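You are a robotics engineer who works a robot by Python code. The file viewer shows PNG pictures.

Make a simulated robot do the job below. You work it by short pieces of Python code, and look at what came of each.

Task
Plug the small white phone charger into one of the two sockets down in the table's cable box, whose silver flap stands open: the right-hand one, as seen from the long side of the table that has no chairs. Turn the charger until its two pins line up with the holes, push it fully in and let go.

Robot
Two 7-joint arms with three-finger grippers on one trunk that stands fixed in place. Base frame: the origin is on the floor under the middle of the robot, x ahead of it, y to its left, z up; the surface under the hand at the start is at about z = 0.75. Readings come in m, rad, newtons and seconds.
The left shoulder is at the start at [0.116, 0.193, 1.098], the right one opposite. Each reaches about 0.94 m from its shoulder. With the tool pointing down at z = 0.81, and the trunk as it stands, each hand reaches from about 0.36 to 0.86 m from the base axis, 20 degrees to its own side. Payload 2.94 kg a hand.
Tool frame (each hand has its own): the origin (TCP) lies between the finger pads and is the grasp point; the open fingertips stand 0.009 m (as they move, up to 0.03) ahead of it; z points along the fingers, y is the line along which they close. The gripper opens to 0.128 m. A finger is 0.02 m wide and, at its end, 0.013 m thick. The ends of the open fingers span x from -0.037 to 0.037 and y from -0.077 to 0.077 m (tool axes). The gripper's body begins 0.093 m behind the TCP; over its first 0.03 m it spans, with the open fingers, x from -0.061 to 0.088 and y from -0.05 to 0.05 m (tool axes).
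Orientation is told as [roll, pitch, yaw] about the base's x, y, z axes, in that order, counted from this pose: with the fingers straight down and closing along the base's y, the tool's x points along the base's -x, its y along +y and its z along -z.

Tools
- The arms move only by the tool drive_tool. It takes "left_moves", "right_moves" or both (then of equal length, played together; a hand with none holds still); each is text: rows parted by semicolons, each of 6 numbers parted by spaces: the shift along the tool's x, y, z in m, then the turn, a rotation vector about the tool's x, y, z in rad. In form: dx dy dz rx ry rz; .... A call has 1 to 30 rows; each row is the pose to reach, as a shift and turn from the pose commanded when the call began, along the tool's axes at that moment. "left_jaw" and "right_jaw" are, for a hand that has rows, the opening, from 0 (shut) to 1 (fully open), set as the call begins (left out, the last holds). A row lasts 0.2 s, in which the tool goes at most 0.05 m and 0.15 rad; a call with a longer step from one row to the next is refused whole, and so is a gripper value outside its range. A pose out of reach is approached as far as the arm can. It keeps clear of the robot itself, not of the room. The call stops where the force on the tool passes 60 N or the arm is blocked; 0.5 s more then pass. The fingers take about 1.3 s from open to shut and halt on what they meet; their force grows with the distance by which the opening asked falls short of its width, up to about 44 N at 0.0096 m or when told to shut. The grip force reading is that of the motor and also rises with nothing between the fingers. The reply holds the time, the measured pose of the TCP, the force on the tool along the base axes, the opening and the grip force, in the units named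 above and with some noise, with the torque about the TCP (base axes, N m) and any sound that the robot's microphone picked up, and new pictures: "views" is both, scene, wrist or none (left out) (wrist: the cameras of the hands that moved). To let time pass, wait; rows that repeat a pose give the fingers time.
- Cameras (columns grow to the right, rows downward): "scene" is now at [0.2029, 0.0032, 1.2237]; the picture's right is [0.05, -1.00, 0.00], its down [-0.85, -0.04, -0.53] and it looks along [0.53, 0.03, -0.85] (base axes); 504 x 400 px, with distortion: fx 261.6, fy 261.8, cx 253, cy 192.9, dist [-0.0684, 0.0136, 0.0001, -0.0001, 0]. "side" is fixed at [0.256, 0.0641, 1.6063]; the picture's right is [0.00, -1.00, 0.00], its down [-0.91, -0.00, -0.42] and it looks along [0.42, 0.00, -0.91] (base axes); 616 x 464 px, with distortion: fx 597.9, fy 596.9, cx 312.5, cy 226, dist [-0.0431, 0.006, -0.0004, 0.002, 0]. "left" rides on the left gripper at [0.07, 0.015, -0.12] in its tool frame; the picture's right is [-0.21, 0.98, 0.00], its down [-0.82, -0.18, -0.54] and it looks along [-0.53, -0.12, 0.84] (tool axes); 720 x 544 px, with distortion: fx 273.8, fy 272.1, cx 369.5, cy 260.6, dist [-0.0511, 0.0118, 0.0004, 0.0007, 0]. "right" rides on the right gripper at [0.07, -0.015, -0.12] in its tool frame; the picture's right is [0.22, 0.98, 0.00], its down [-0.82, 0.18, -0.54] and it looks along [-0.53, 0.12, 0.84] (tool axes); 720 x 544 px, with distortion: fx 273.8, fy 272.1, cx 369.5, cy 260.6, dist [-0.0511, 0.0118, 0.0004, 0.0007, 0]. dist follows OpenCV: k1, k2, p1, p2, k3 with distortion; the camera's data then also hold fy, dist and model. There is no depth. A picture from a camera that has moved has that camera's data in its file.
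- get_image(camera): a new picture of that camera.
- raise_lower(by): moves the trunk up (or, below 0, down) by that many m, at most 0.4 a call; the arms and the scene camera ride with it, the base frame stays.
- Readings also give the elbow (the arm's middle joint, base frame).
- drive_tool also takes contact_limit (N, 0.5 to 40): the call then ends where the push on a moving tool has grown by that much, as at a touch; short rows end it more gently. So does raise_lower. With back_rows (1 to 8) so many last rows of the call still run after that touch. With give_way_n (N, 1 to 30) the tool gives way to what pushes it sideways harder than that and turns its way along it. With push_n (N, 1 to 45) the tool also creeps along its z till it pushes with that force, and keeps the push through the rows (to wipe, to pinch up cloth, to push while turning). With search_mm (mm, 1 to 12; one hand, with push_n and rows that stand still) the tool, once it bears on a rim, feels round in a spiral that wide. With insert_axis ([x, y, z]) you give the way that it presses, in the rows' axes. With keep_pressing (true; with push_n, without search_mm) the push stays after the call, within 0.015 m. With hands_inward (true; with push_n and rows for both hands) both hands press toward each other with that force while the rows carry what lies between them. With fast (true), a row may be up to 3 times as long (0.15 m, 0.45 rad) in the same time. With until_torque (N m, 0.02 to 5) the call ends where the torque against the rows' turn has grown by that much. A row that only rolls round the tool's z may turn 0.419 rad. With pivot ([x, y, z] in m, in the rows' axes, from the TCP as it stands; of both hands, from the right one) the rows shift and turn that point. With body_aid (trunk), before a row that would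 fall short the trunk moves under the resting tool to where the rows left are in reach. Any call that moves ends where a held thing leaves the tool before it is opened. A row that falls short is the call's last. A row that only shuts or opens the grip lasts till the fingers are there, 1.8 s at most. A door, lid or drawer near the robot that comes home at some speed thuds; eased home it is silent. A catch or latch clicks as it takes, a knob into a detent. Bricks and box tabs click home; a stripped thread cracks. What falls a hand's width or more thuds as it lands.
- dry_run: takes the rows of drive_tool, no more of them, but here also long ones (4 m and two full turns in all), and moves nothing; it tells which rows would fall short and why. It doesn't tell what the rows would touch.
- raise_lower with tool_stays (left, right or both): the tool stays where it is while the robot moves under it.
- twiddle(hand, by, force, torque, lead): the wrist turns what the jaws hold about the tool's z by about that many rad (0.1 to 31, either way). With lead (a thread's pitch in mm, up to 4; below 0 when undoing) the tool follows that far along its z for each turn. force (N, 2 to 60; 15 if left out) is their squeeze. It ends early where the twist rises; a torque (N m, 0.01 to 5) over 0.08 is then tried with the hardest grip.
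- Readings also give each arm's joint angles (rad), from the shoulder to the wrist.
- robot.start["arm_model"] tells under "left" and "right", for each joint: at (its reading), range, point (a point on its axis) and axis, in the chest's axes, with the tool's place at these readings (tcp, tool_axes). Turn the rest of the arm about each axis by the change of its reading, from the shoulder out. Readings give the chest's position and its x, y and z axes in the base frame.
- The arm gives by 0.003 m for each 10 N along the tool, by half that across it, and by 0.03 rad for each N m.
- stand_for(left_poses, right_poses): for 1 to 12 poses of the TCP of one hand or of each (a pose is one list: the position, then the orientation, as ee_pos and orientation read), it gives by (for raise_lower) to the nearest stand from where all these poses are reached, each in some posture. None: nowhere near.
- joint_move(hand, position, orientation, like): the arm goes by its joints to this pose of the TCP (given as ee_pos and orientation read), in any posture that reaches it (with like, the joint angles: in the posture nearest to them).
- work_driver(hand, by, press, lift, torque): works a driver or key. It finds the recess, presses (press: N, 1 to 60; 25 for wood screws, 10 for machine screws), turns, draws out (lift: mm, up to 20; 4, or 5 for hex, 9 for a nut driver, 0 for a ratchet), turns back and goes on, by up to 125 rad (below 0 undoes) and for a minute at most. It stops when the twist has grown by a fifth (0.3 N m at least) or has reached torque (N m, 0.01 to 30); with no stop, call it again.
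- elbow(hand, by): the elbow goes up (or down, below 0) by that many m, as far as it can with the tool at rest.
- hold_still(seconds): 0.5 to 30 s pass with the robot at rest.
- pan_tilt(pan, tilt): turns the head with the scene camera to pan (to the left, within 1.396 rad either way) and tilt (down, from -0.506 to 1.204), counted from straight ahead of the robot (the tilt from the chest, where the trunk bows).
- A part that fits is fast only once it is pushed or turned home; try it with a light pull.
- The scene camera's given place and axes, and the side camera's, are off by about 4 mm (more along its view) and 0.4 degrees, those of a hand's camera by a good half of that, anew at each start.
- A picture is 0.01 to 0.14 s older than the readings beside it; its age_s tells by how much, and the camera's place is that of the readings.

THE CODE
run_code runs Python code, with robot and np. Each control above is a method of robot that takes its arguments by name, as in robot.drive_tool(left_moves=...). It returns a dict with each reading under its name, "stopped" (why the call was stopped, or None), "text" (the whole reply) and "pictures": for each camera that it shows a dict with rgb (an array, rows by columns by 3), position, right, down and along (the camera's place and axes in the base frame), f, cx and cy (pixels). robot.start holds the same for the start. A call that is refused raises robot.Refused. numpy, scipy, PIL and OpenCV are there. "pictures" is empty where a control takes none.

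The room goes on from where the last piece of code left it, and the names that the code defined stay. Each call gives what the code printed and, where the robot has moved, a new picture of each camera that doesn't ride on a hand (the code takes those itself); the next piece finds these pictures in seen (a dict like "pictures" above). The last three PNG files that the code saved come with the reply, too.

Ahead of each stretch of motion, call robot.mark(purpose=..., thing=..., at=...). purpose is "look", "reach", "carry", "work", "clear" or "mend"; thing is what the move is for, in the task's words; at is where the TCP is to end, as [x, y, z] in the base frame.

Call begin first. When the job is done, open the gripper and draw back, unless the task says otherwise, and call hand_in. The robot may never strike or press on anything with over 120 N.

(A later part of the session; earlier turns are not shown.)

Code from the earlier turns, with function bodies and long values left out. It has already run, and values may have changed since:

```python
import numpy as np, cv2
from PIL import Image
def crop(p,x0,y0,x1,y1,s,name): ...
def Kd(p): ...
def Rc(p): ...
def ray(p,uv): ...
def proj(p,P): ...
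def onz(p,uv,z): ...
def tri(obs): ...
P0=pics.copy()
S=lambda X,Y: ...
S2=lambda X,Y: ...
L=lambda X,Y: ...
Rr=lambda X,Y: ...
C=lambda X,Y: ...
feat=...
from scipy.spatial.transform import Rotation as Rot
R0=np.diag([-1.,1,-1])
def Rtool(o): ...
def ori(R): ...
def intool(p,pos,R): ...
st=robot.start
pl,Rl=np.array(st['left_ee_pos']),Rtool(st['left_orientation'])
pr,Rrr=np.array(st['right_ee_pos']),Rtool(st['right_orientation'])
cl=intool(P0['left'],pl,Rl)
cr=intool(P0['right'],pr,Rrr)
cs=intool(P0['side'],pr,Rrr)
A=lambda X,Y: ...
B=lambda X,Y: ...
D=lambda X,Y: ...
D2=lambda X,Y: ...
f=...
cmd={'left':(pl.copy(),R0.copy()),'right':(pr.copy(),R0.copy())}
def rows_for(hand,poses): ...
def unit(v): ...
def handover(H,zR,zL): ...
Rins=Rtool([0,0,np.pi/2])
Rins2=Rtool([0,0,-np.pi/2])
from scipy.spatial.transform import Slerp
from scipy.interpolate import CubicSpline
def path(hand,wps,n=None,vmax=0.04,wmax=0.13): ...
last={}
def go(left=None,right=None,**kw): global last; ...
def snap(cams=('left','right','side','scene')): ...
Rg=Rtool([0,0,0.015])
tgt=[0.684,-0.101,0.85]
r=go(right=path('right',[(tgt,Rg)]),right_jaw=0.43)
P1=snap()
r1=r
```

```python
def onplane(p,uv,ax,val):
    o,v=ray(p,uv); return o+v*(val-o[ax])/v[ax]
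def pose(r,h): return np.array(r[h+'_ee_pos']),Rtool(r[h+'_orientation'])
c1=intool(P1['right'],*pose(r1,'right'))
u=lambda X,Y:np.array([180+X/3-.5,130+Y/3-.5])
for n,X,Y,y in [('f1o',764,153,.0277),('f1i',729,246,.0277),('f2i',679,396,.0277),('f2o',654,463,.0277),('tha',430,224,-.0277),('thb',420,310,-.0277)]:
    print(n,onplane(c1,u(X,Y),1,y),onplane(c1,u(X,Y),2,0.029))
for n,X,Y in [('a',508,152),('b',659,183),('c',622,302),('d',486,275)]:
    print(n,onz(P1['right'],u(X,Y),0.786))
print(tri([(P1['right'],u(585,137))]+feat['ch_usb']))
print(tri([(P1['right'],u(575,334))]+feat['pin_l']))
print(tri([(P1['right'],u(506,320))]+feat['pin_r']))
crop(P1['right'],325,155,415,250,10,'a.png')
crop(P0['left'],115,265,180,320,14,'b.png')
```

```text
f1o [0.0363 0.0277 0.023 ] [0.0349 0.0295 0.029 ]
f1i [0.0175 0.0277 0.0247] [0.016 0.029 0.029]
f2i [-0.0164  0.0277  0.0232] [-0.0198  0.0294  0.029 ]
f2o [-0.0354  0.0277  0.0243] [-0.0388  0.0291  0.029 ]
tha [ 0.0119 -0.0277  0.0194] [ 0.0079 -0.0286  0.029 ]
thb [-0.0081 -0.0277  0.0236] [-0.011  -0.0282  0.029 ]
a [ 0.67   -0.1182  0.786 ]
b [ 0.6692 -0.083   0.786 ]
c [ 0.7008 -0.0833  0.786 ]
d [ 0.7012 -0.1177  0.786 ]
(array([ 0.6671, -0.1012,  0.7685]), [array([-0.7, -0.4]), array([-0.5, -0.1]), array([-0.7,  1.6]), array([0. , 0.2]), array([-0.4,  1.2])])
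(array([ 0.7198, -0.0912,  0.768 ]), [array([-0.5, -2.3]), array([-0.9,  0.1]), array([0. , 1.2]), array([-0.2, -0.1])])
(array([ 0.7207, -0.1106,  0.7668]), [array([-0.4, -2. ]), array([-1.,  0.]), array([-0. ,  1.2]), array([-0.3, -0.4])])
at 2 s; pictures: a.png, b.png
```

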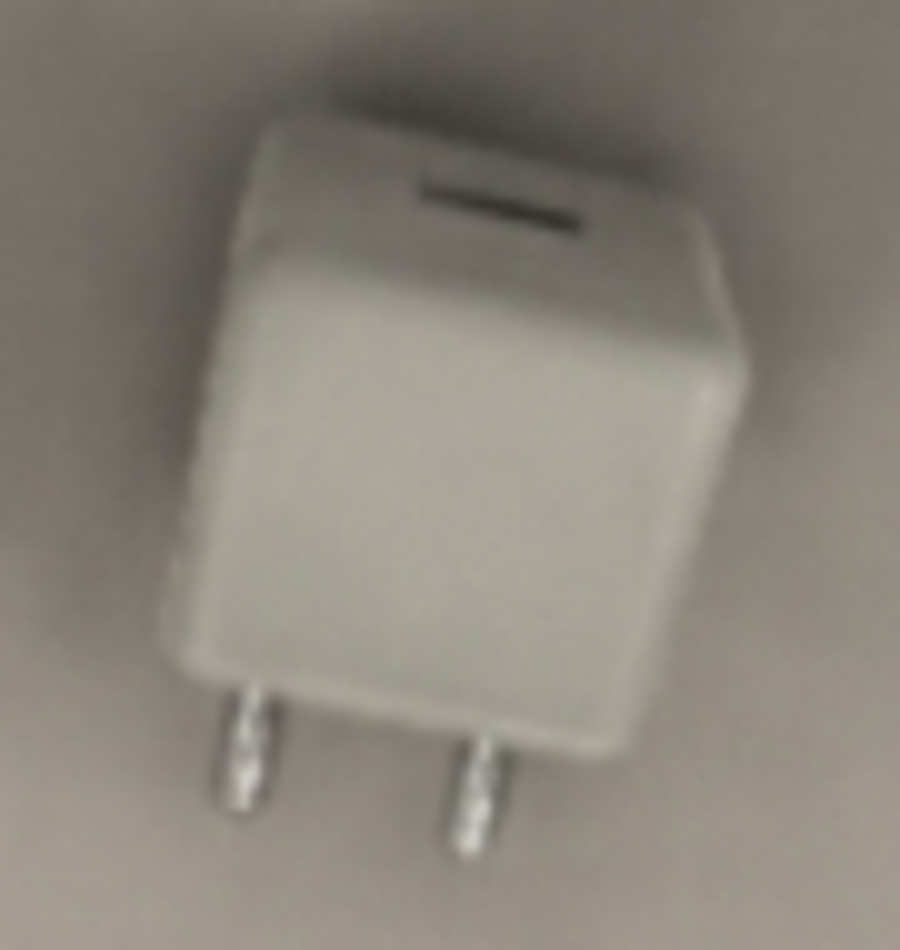

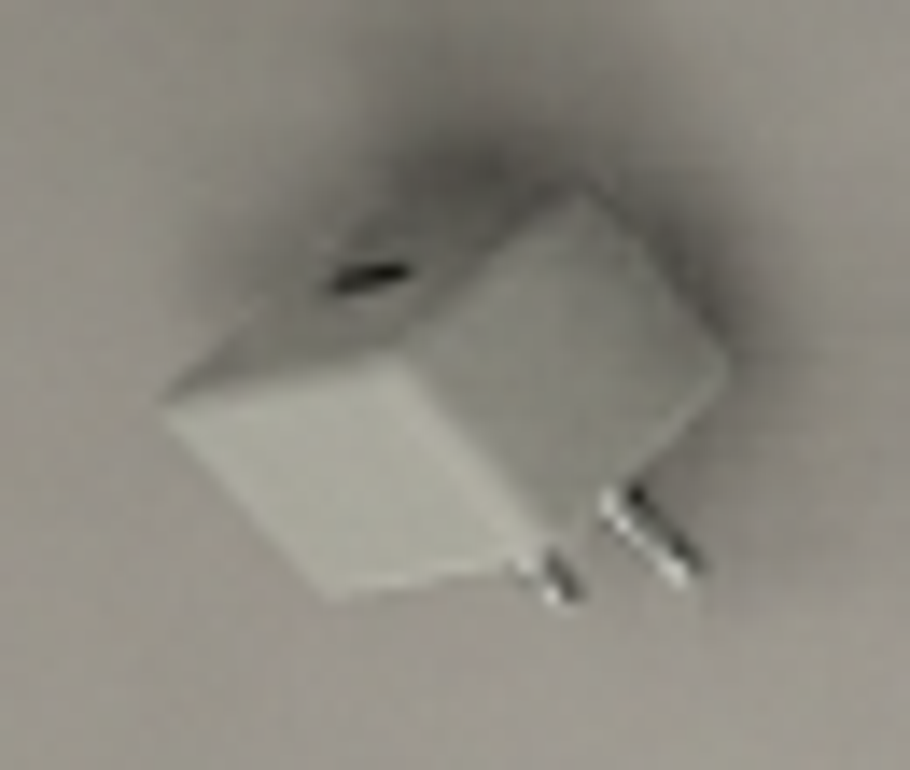

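```python
phi=np.radians(12.5)
Rg=Rtool([0,0,0.014-phi])
pinch=np.array([0.6835+0.006,-0.101,0.7985])
tg=pinch-0.0135*Rg[:,0]
print(tg)
robot.mark(purpose='reach',thing='phone charger',at=list(tg))
r=go(right=path('right',[(tg+[-0.002,0,0.022],Rtool([0,0,0.014-0.85*phi])),(tg,Rg)],n=6))
P2=snap(); r2=r
crop(P2['right'],250,150,520,380,4,'a.png')
crop(P2['scene'],260,70,360,160,8,'b.png')
crop(P2['left'],80,250,220,380,6,'c.png')
```

```text
[ 0.7027 -0.1037  0.7985]
t: 4.0
left_ee_pos: [0.5452, 0.3285, 1.006]
left_orientation: [0.001, 0.001, -0.001]
left_wrist_force: [0.4, -0.6, 0.4]
left_moment: [0.02, 0.0, 0.01]
left_gripper_width: 0.1281
left_grasp_force: 0.0
left_joint angles: [1.424, 1.484, -0.337, 1.843, 1.669, -2.002, 0.737]
left_elbow: [0.301, 0.5089, 1.1012]
right_ee_pos: [0.7016, -0.1038, 0.7986]
right_orientation: [-0.001, -0.004, -0.204]
right_wrist_force: [-0.2, -0.5, 0.1]
right_moment: [-0.01, 0.01, 0.01]
right_gripper_width: 0.0554
right_grasp_force: 0.0
right_joint angles: [1.831, 0.885, -1.157, 1.323, -1.719, 1.541, -2.101]
right_elbow: [0.4511, -0.3332, 1.0525]
right joints allow a turn about the tool's z of: [5.236, -0.873]
trunk travel left (down, up): [-0.31, 0.237]
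chest position: [0.0707, -0.0004, 1.1065]
chest axes: [[0.828, 0.0, -0.5608], [0.0, 1.0, 0.0], [0.5608, 0.0, 0.828]]
head pan, tilt: [0.047, 1.014]
at 4 s; pictures: scene, side, a.png, b.png, c.png
```

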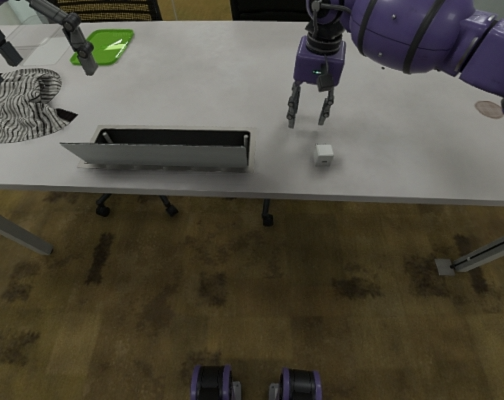

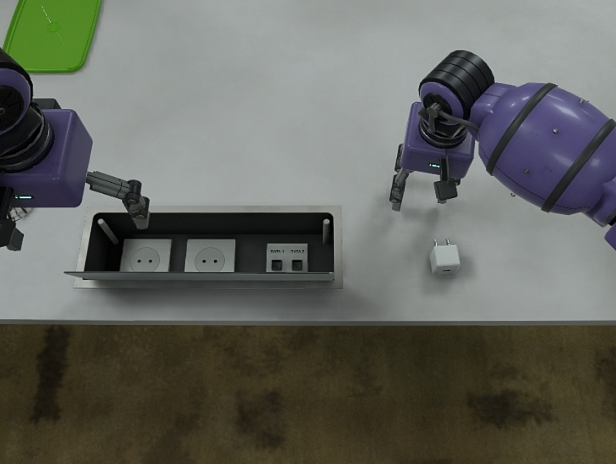

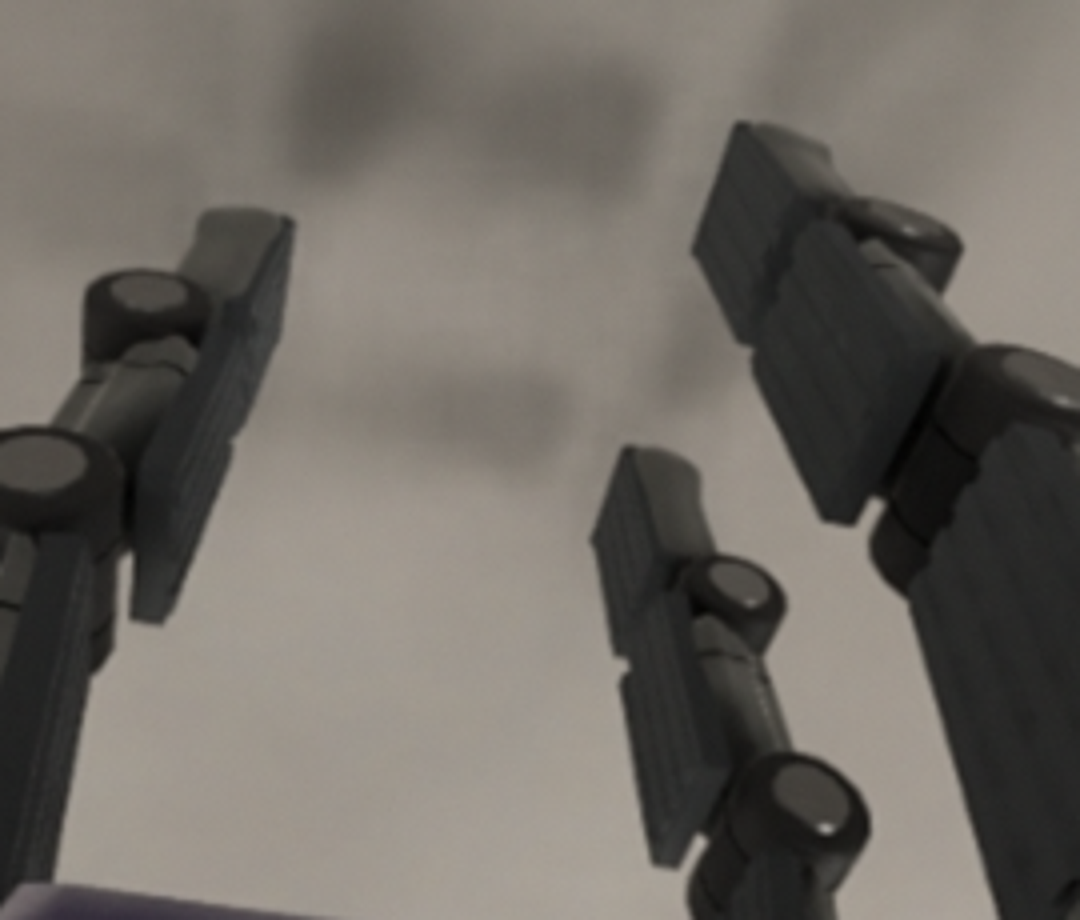

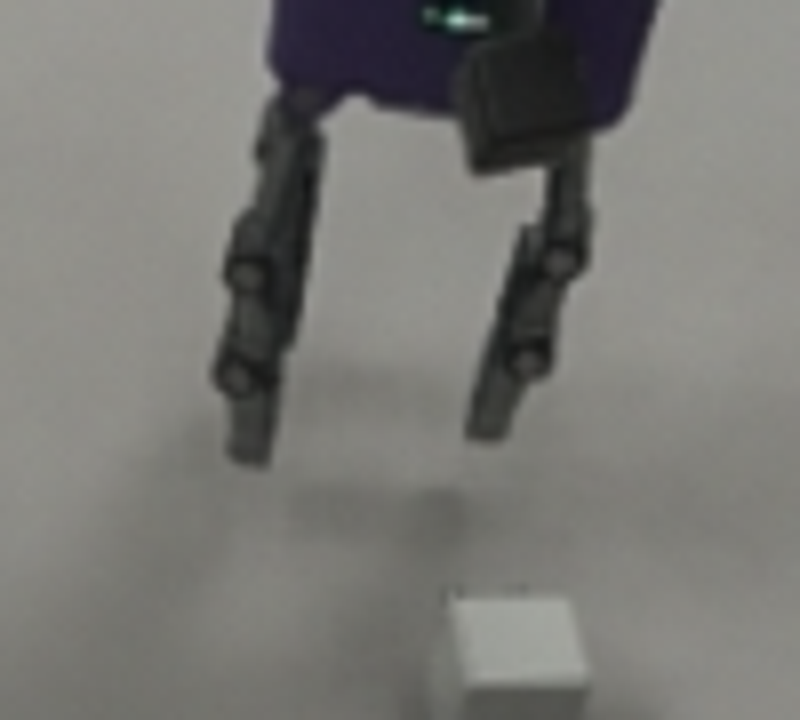

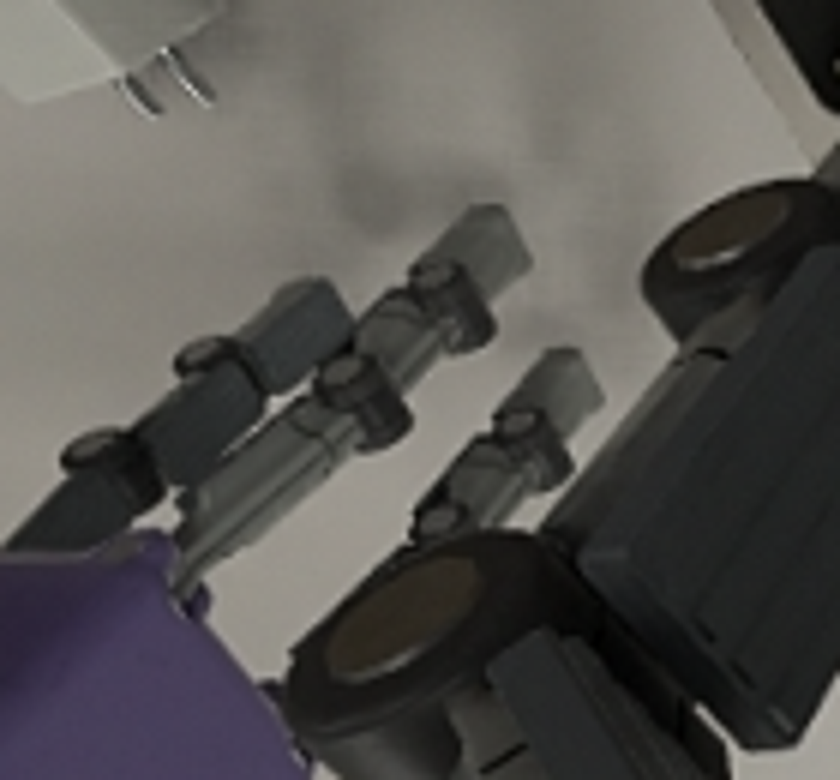

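```python
P3=snap()
crop(P3['side'],415,225,480,290,12,'a.png')
crop(P3['right'],300,20,440,140,7,'b.png')
a=Image.fromarray(P3['left']['rgb'][220:280,60:130]).resize((840,720),Image.BICUBIC)
b=Image.fromarray(P3['scene']['rgb'][135:175,305:345]).resize((720,720),Image.BICUBIC)
Image.fromarray(np.hstack([np.array(a),np.array(b)])).save('c.png')
```

```text
at 4 s; pictures: a.png, b.png, c.png
```

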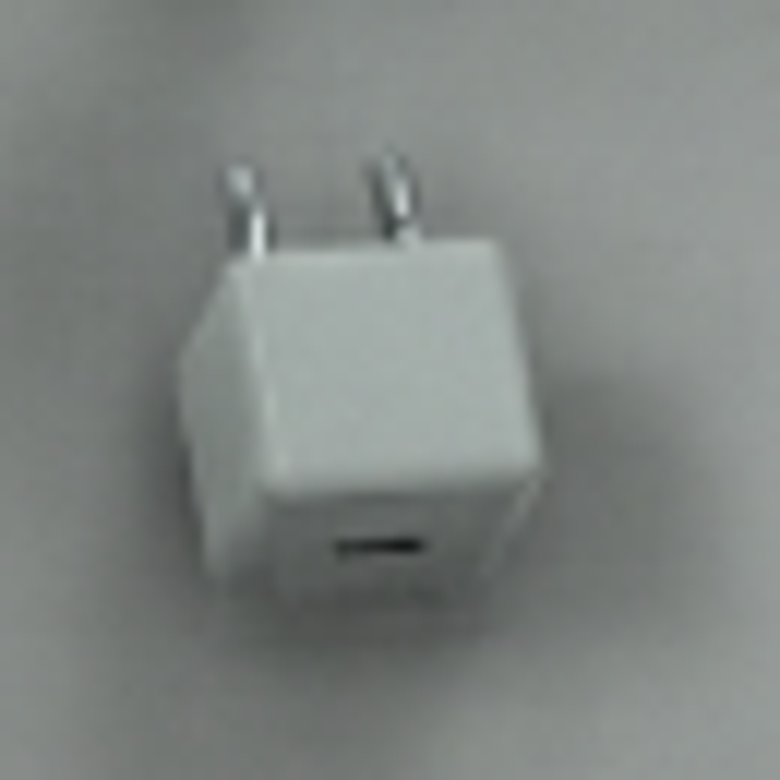

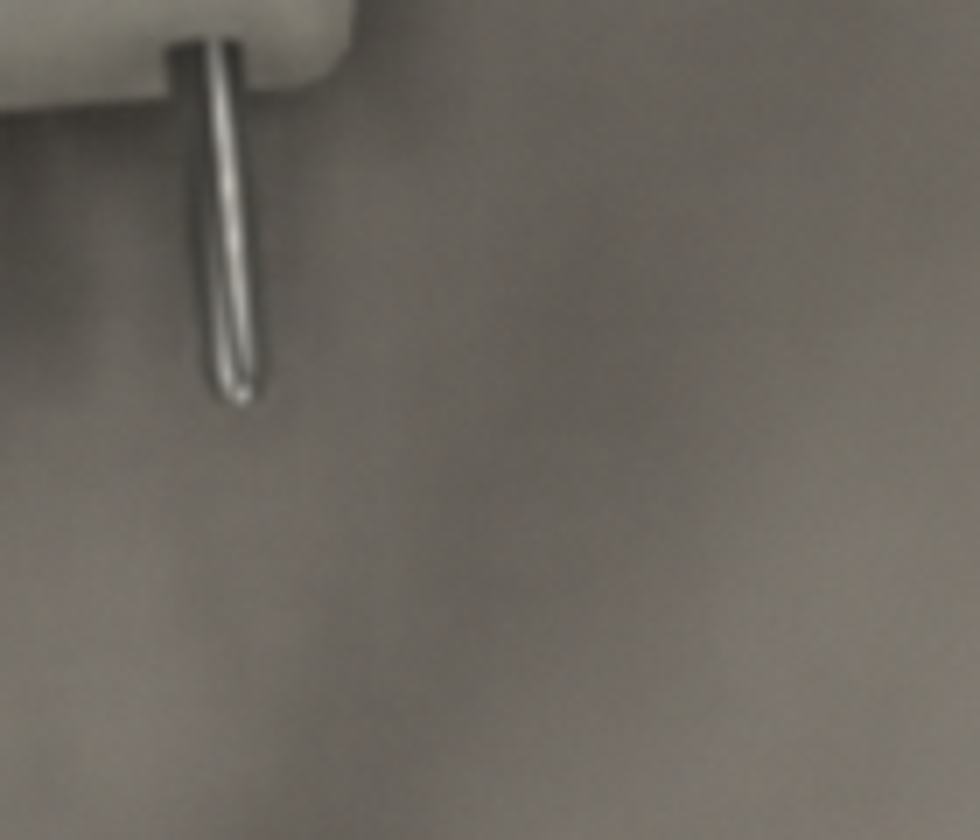

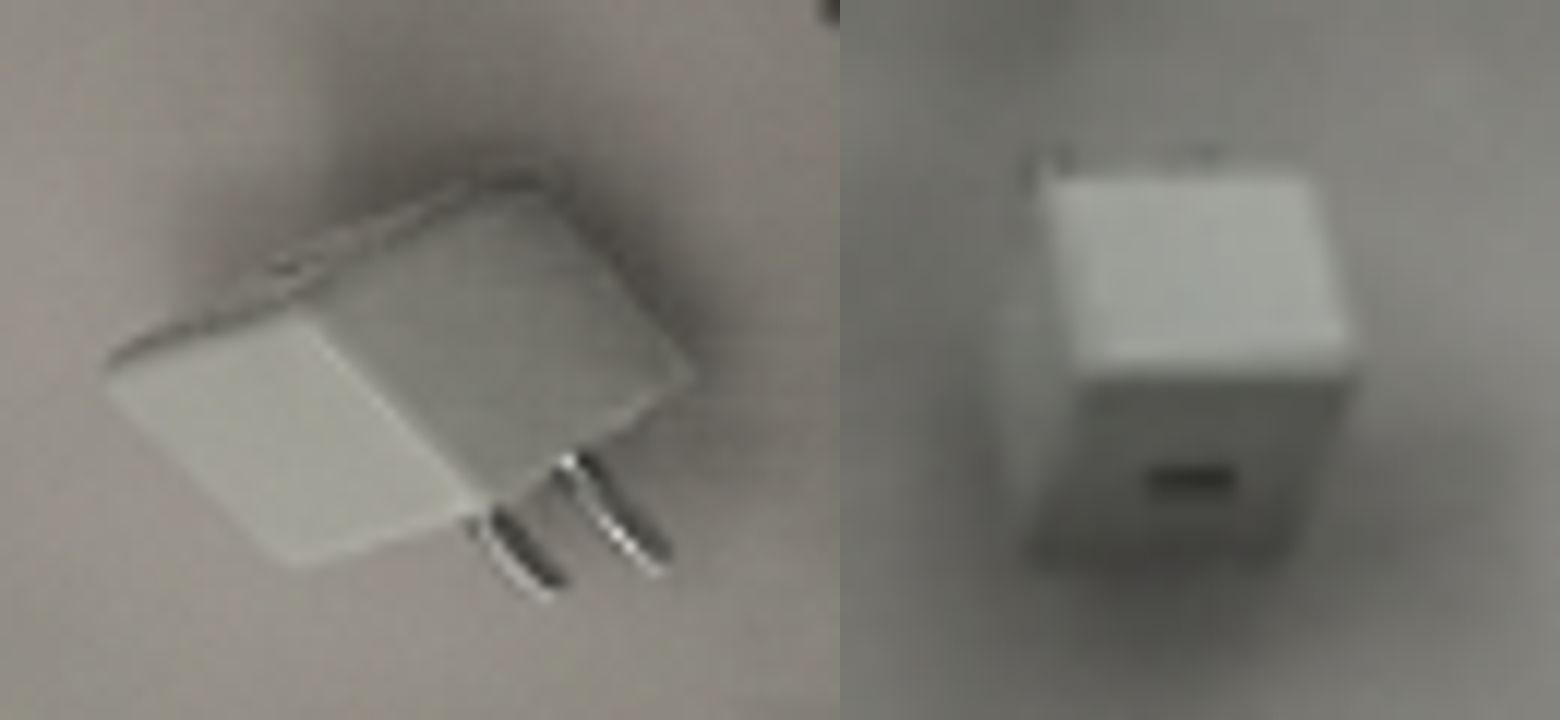

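```python
s3=lambda X,Y:(P3['side'],np.array([415+X/12-.5,225+Y/12-.5]))
for n,a,b,z in [('usb',S2(356,531),s3(380,546),.7685),('pinl',S2(256,175),s3(235,166),.7685),('pinr',S2(400,175),s3(387,150),.7685),('tnl',S2(243,460),s3(270,488),.786),('tnr',S2(512,455),s3(542,472),.786),('tfl',S2(235,243),s3(238,262),.786),('tfr',S2(490,240),s3(498,241),.786)]:
    print(n,onz(*a,z),onz(*b,z))
def model(c,Rm,w=0.036,l=0.034):
    E=[]
    V=np.array([[i*l/2,j*w/2,k*w/2] for i in(-1,1) for j in(-1,1) for k in(-1,1)])
    for i in range(8):
        for j in range(i):
            if bin(i^j).count('1')==1: E.append((V[i],V[j]))
    for s in(-1,1): E.append((np.array([l/2,s*.0095,0]),np.array([l/2+.019,s*.0095,0])))
    return [(c+Rm@a,c+Rm@b) for a,b in E]
def over(p,E,center,half,s,name=None):
    uv=proj(p,center)[0]; x0=int(max(0,uv[0]-half)); y0=int(max(0,uv[1]-half))
    sub=np.zeros((2*half,2*half,3),np.uint8); t=p['rgb'][y0:y0+2*half,x0:x0+2*half]; sub[:t.shape[0],:t.shape[1]]=t
    im=cv2.resize(sub,None,fx=s,fy=s,interpolation=cv2.INTER_CUBIC)
    for a,b in E:
        q=((proj(p,np.array([a,b]))-[x0,y0]+.5)*s-.5)
        cv2.line(im,tuple(np.round(q[0]*16).astype(int).tolist()),tuple(np.round(q[1]*16).astype(int).tolist()),(255,0,0),1,cv2.LINE_AA,4)
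    print('crop origin',x0,y0,'scale',s)
    if name: Image.fromarray(im).save(name)
    return im
Rz=lambda a:Rot.from_euler('z',a).as_matrix()
cc=np.array([0.600,-0.133,0.7685]); E=model(cc,Rz(0.085))
over(P3['right'],E,cc,90,5,'a.png');over(P3['side'],E,cc,30,12,'b.png');over(P3['left'],E,cc,36,10,'c.png');
```

```text
usb [ 0.6669 -0.102   0.7685] [ 0.573  -0.1355  0.7685]
pinl [ 0.7198 -0.0926  0.7685] [ 0.6249 -0.1218  0.7685]
pinr [ 0.7198 -0.1118  0.7685] [ 0.6271 -0.1414  0.7685]
tnl [ 0.6684 -0.0848  0.786 ] [ 0.574  -0.1186  0.786 ]
tnr [ 0.6692 -0.1194  0.786 ] [ 0.5761 -0.1522  0.786 ]
tfl [ 0.7    -0.0859  0.786 ] [ 0.6041 -0.1172  0.786 ]
tfr [ 0.7005 -0.1191  0.786 ] [ 0.607  -0.1498  0.786 ]
crop origin 213 0 scale 5
crop origin 412 223 scale 12
crop origin 61 220 scale 10
at 4 s; pictures: a.png, b.png, c.png
```

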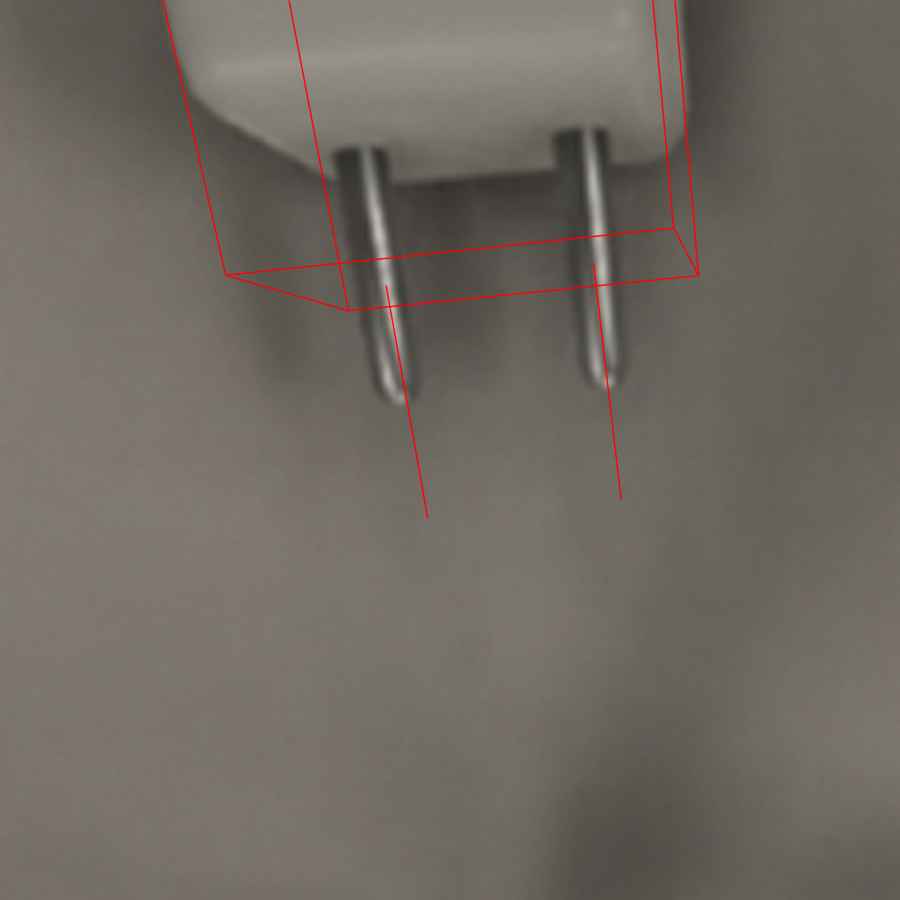

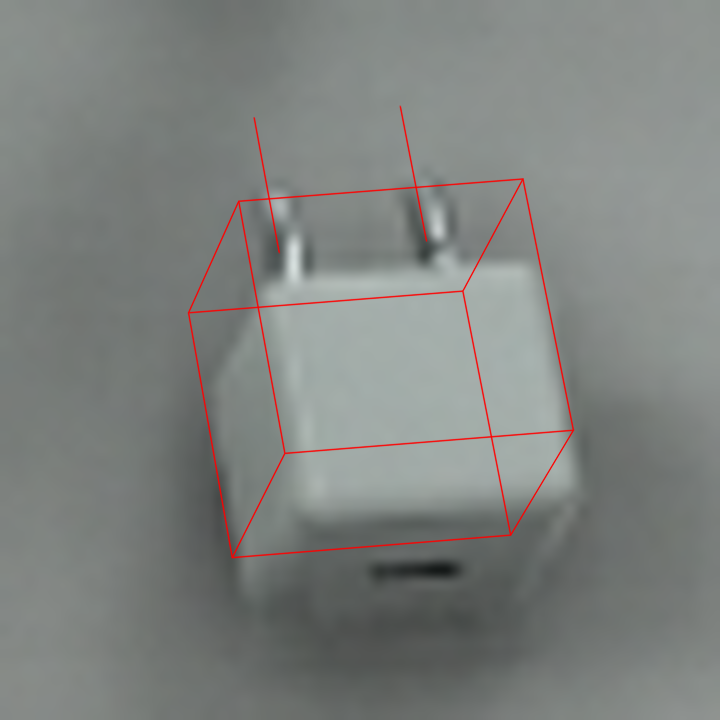

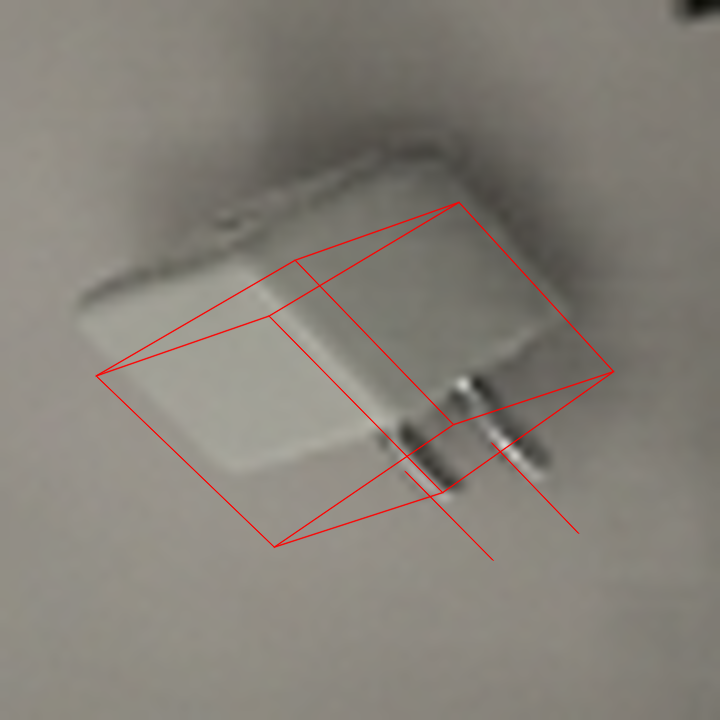

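```python
for X,Y in [(300,371),(767,262),(1021,206),(1332,140)]: print('near edge L',onz(*L(X,Y),0.751))
for X,Y in [(132,397),(1135,401)]: print('flap bottom S',onz(*S(X,Y),0.751))
for X,Y in [(222,318),(1040,330)]: print('flap bottom C',onz(*C(X,Y),0.751))
q=lambda X,Y:np.array([213+X/5-.5,Y/5-.5])
for X,Y in [(402,406),(608,391),(360,150),(581,131)]: print(onz(P3['right'],q(X,Y),0.7685))
Image.fromarray(P1['right']['rgb']).resize((1440,1088),Image.BICUBIC).save('a.png')
Image.fromarray(P3['right']['rgb']).resize((1440,1088),Image.BICUBIC).save('b.png')
crop(P3['side'],370,40,520,220,6,'c.png')
```

```text
near edge L [0.5681 0.0392 0.751 ]
near edge L [0.5685 0.2248 0.751 ]
near edge L [0.5689 0.3152 0.751 ]
near edge L [0.5693 0.4196 0.751 ]
flap bottom S [0.5644 0.416  0.751 ]
flap bottom S [0.5638 0.033  0.751 ]
flap bottom C [0.5614 0.4203 0.751 ]
flap bottom C [0.5702 0.0331 0.751 ]
[ 0.6272 -0.1407  0.7685]
[ 0.626  -0.1213  0.7685]
[ 0.6079 -0.142   0.7685]
[ 0.6066 -0.1227  0.7685]
at 4 s; pictures: a.png, b.png, c.png
```

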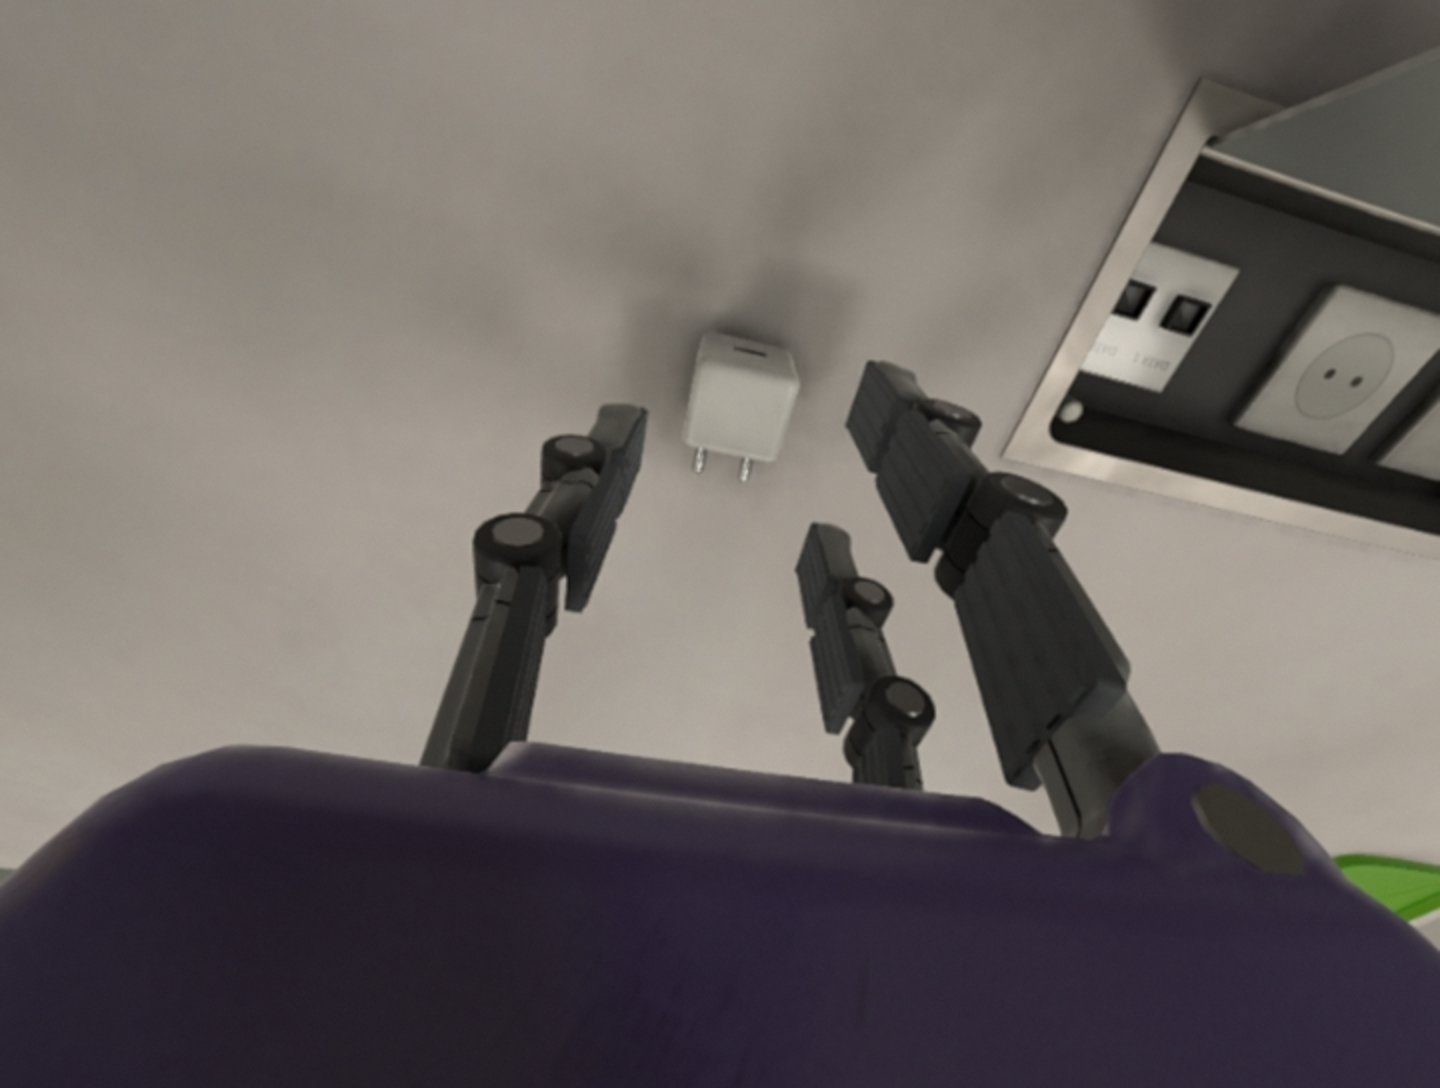

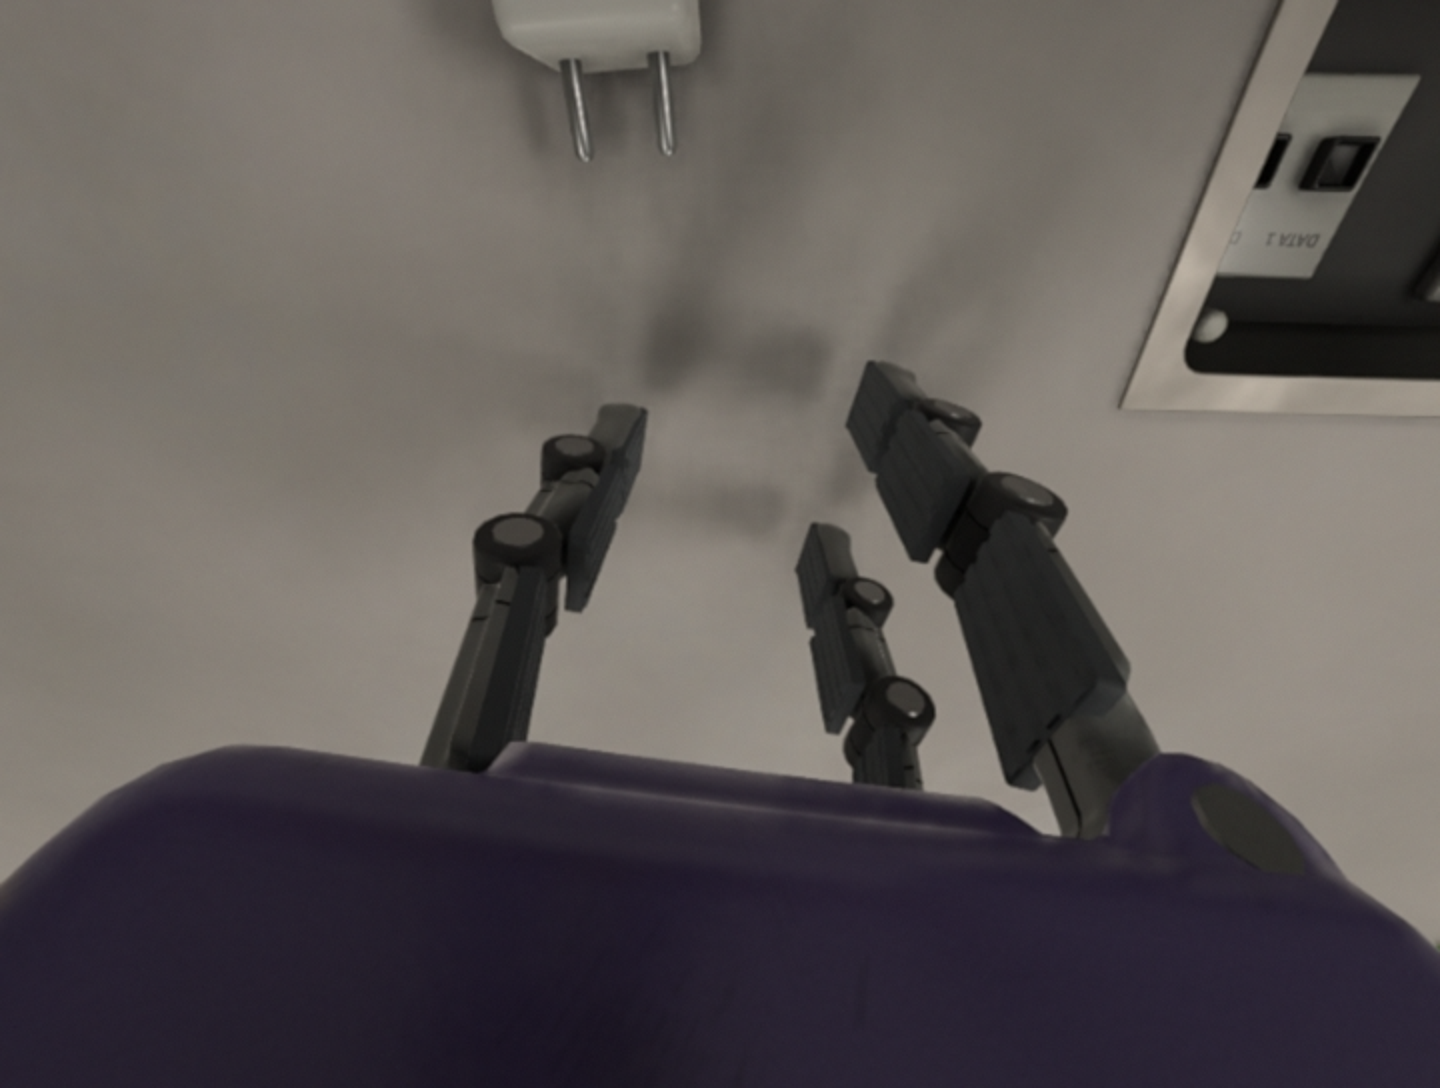

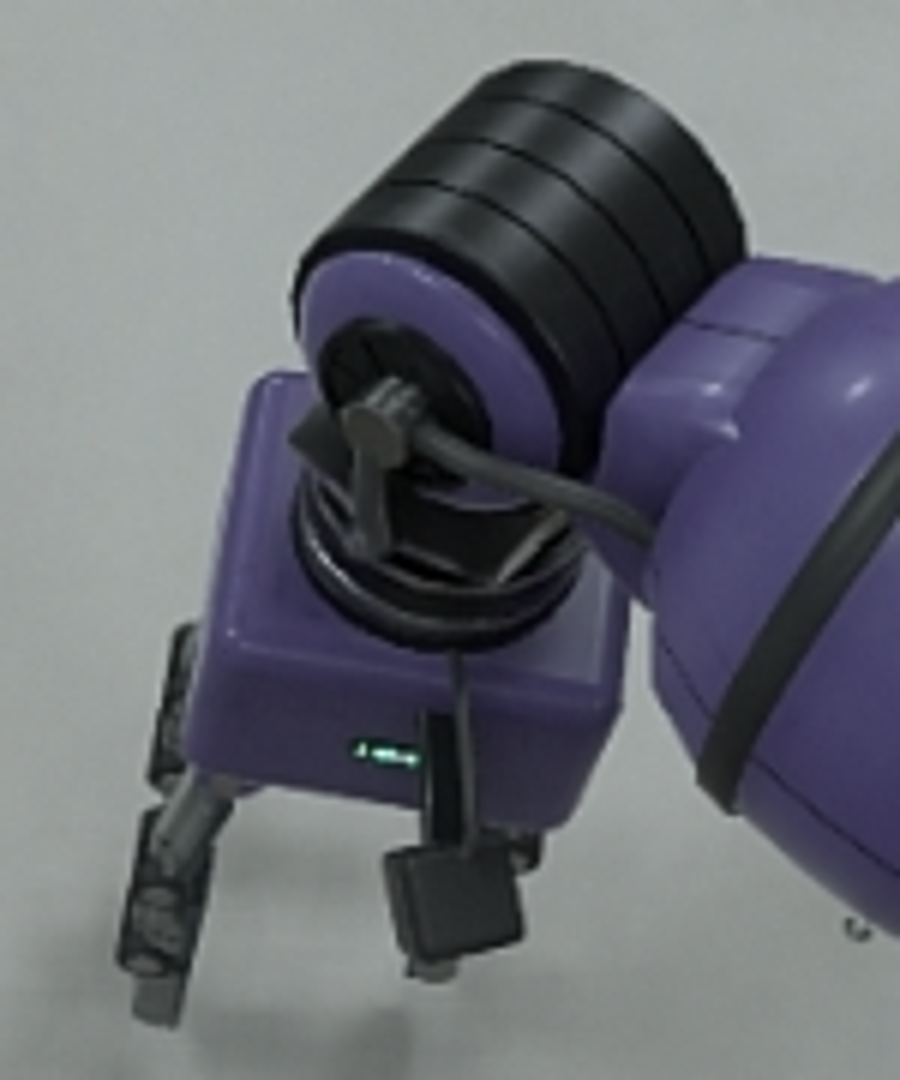

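```python
cc=np.array([0.5895,-0.1337,0.7685]); yawc=0.072; Rch=Rz(yawc)
Rg0=Rg; Rg=Rtool([0,0,yawc-phi])
tg=cc+0.006*Rch[:,0]+[0,0,0.030]-0.0135*Rg[:,0]
def bez(hand,ctrl,R1,n,rot=(0,1)):
    p0,Ra=cmd[hand]; Pc=np.array([p0]+[np.array(c,float) for c in ctrl]); k=len(Pc)-1
    from math import comb
    tt=np.linspace(0,1,400); Bz=sum(comb(k,i)*(tt**i*(1-tt)**(k-i))[:,None]*Pc[i] for i in range(k+1))
    d=np.r_[0,np.cumsum(np.linalg.norm(np.diff(Bz,axis=0),axis=1))]; d/=d[-1]
    t=(np.arange(n)+.5)/n; w=np.minimum(1,np.minimum(t,1-t)/0.22); s=np.clip(np.cumsum(w)/w.sum(),0,1)
    sl=Slerp([0,1],Rot.from_matrix([Ra,R1]))
    out=[(np.array([np.interp(x,d,Bz[:,j]) for j in range(3)]),sl(np.clip((x-rot[0])/(rot[1]-rot[0]),0,1)).as_matrix()) for x in s]
    al=[cmd[hand]]+out
    print(hand,'max step',max(np.linalg.norm(a[0]-b[0]) for a,b in zip(al,al[1:])),max(Rot.from_matrix(a[1].T@b[1]).magnitude() for a,b in zip(al,al[1:])))
    return out
ps=bez('right',[cmd['right'][0]+[-0.01,0,0.05],tg+[0,0,0.06],tg+[0,0,0.05],tg],Rg,11,rot=(0,0.75))
print(np.array([p for p,R in ps]))
robot.mark(purpose='reach',thing='phone charger',at=list(tg))
r=go(right=ps)
P4=snap(); r4=r
E=model(cc,Rch)
over(P4['right'],E,cc,110,4,'a.png');over(P4['scene'],E,cc,30,12,'b.png');over(P4['left'],E,cc,50,8,'c.png');
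```

```text
right max step 0.017969134015816516 0.008937281120662229
[[ 0.7018 -0.1038  0.8021]
 [ 0.6974 -0.1047  0.8123]
 [ 0.6861 -0.108   0.8258]
 [ 0.6719 -0.1127  0.8357]
 [ 0.6562 -0.1181  0.8425]
 [ 0.6396 -0.124   0.8459]
 [ 0.6229 -0.13    0.8437]
 [ 0.6116 -0.1342  0.8311]
 [ 0.609  -0.1352  0.8134]
 [ 0.6088 -0.1352  0.8022]
 [ 0.6088 -0.1352  0.7985]]
t: 6.6
left_ee_pos: [0.5451, 0.3285, 1.006]
left_orientation: [0.001, 0.001, -0.001]
left_wrist_force: [-1.3, -0.5, 0.7]
left_moment: [0.01, 0.05, 0.0]
left_gripper_width: 0.1281
left_grasp_force: 0.2
left_joint angles: [1.421, 1.482, -0.337, 1.843, 1.667, -1.998, 0.737]
left_elbow: [0.2979, 0.5101, 1.1019]
right_ee_pos: [0.6088, -0.1347, 0.7979]
right_orientation: [-0.001, 0.001, -0.144]
right_wrist_force: [0.5, 0.9, -0.4]
right_moment: [0.01, 0.01, 0.01]
right_gripper_width: 0.0552
right_grasp_force: 0.1
right_joint angles: [1.73, 1.103, -1.141, 1.747, -1.702, 1.524, -1.963]
right_elbow: [0.4128, -0.4049, 1.0581]
right joints allow a turn about the tool's z of: [5.061, -1.047]
trunk travel left (down, up): [-0.31, 0.237]
chest position: [0.072, -0.0001, 1.1071]
chest axes: [[0.8287, 0.0, -0.5598], [0.0, 1.0, 0.0], [0.5598, 0.0, 0.8287]]
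head pan, tilt: [0.047, 1.014]
crop origin 263 86 scale 4
crop origin 291 126 scale 12
crop origin 42 201 scale 8
at 7 s; pictures: scene, side, a.png, b.png, c.png
```

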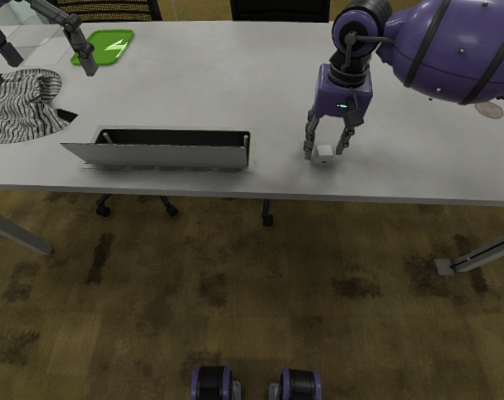

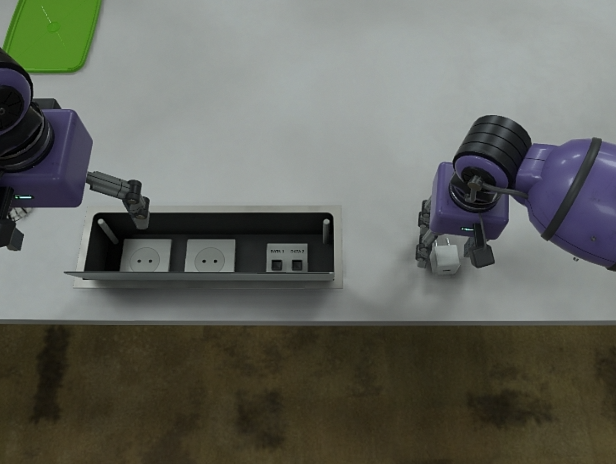

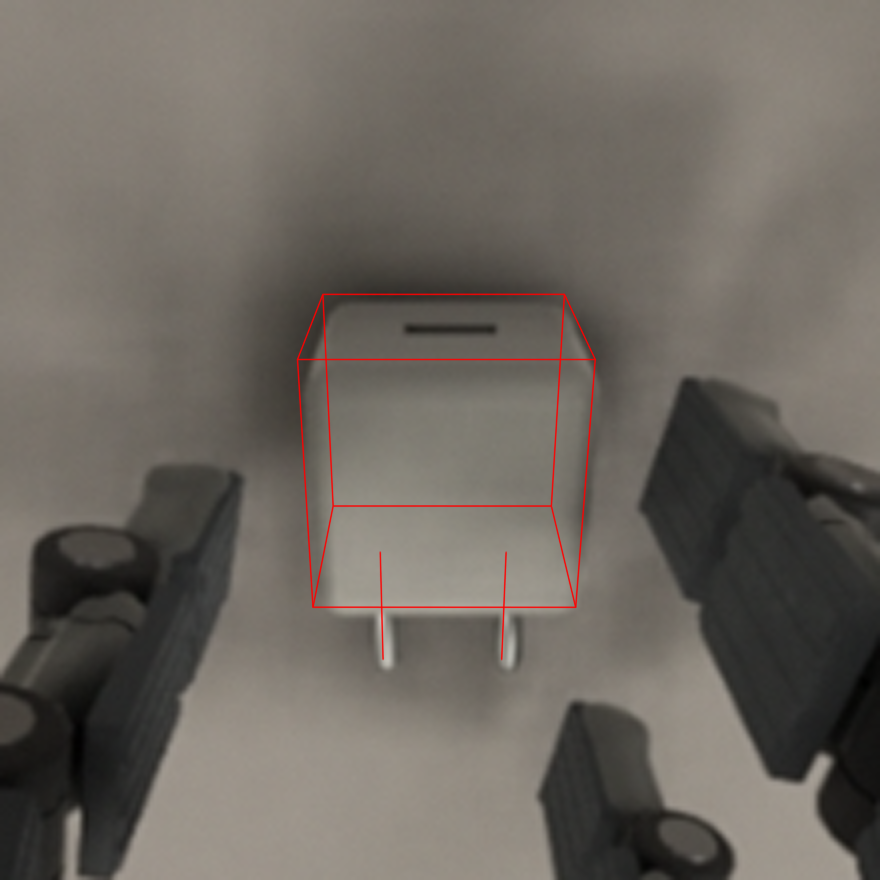

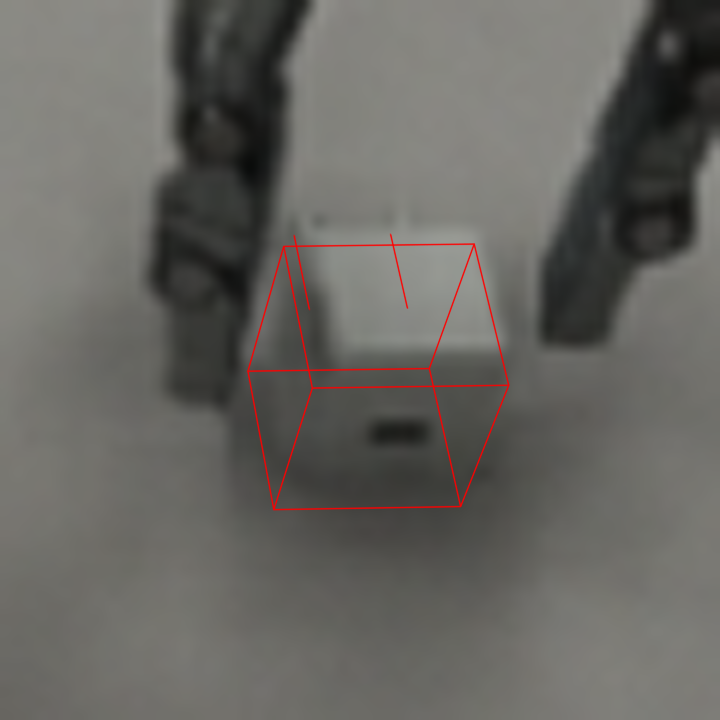

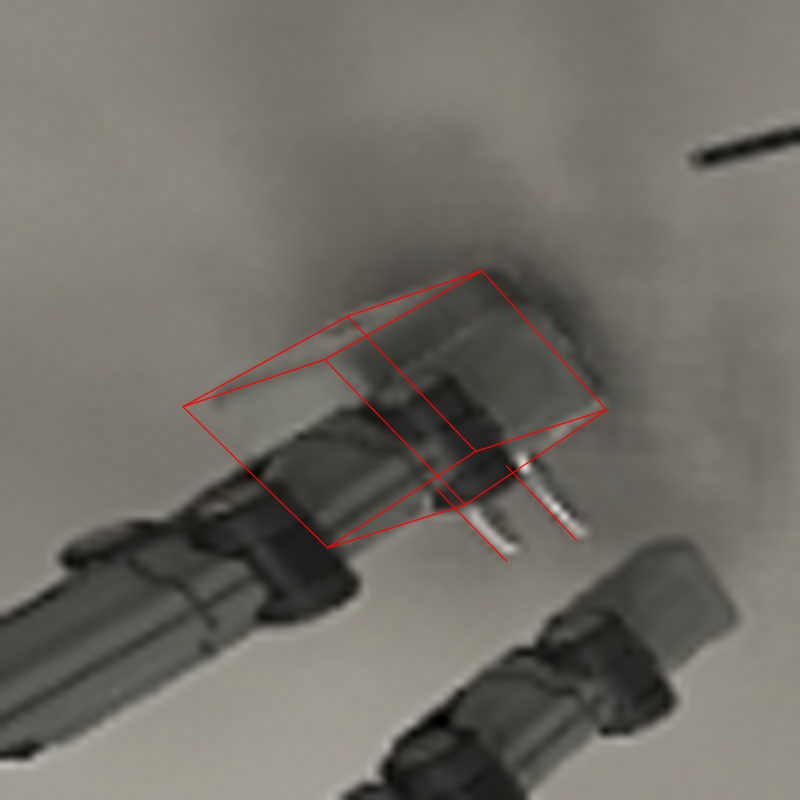

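```python
r=go(right=[cmd['right']]*3,right_jaw=0.22)
P5=snap(); r5=r
over(P5['right'],E,cc,130,4,'a.png');over(P5['scene'],[],cc,30,12,'b.png');over(P5['left'],[],cc,50,8,'c.png');
```

```text
t: 8.0
left_ee_pos: [0.5452, 0.3285, 1.006]
left_orientation: [0.001, 0.001, -0.001]
left_wrist_force: [-0.1, -0.6, -0.1]
left_mean force: [0.18, 0.08, -0.19]
left_moment: [0.02, 0.01, -0.04]
left_gripper_width: 0.1281
left_grasp_force: 0.1
left_joint angles: [1.421, 1.482, -0.337, 1.843, 1.667, -1.998, 0.737]
left_elbow: [0.2979, 0.5101, 1.1019]
right_ee_pos: [0.6088, -0.1347, 0.7978]
right_orientation: [-0.001, 0.001, -0.144]
right_wrist_force: [0.1, 0.6, -0.5]
right_mean force: [0.12, -0.01, -0.11]
right_moment: [-0.01, 0.02, 0.0]
right_gripper_width: 0.0354
right_grasp_force: 24.4
right_joint angles: [1.73, 1.103, -1.141, 1.747, -1.702, 1.522, -1.963]
right_elbow: [0.4128, -0.4049, 1.0581]
right joints allow a turn about the tool's z of: [5.061, -1.047]
trunk travel left (down, up): [-0.31, 0.237]
chest position: [0.0721, -0.0001, 1.1071]
chest axes: [[0.8286, 0.0, -0.5598], [0.0, 1.0, 0.0], [0.5598, 0.0, 0.8286]]
head pan, tilt: [0.047, 1.014]
crop origin 243 66 scale 4
crop origin 291 126 scale 12
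crop origin 42 201 scale 8
at 8 s; pictures: scene, side, a.png, b.png, c.png
```

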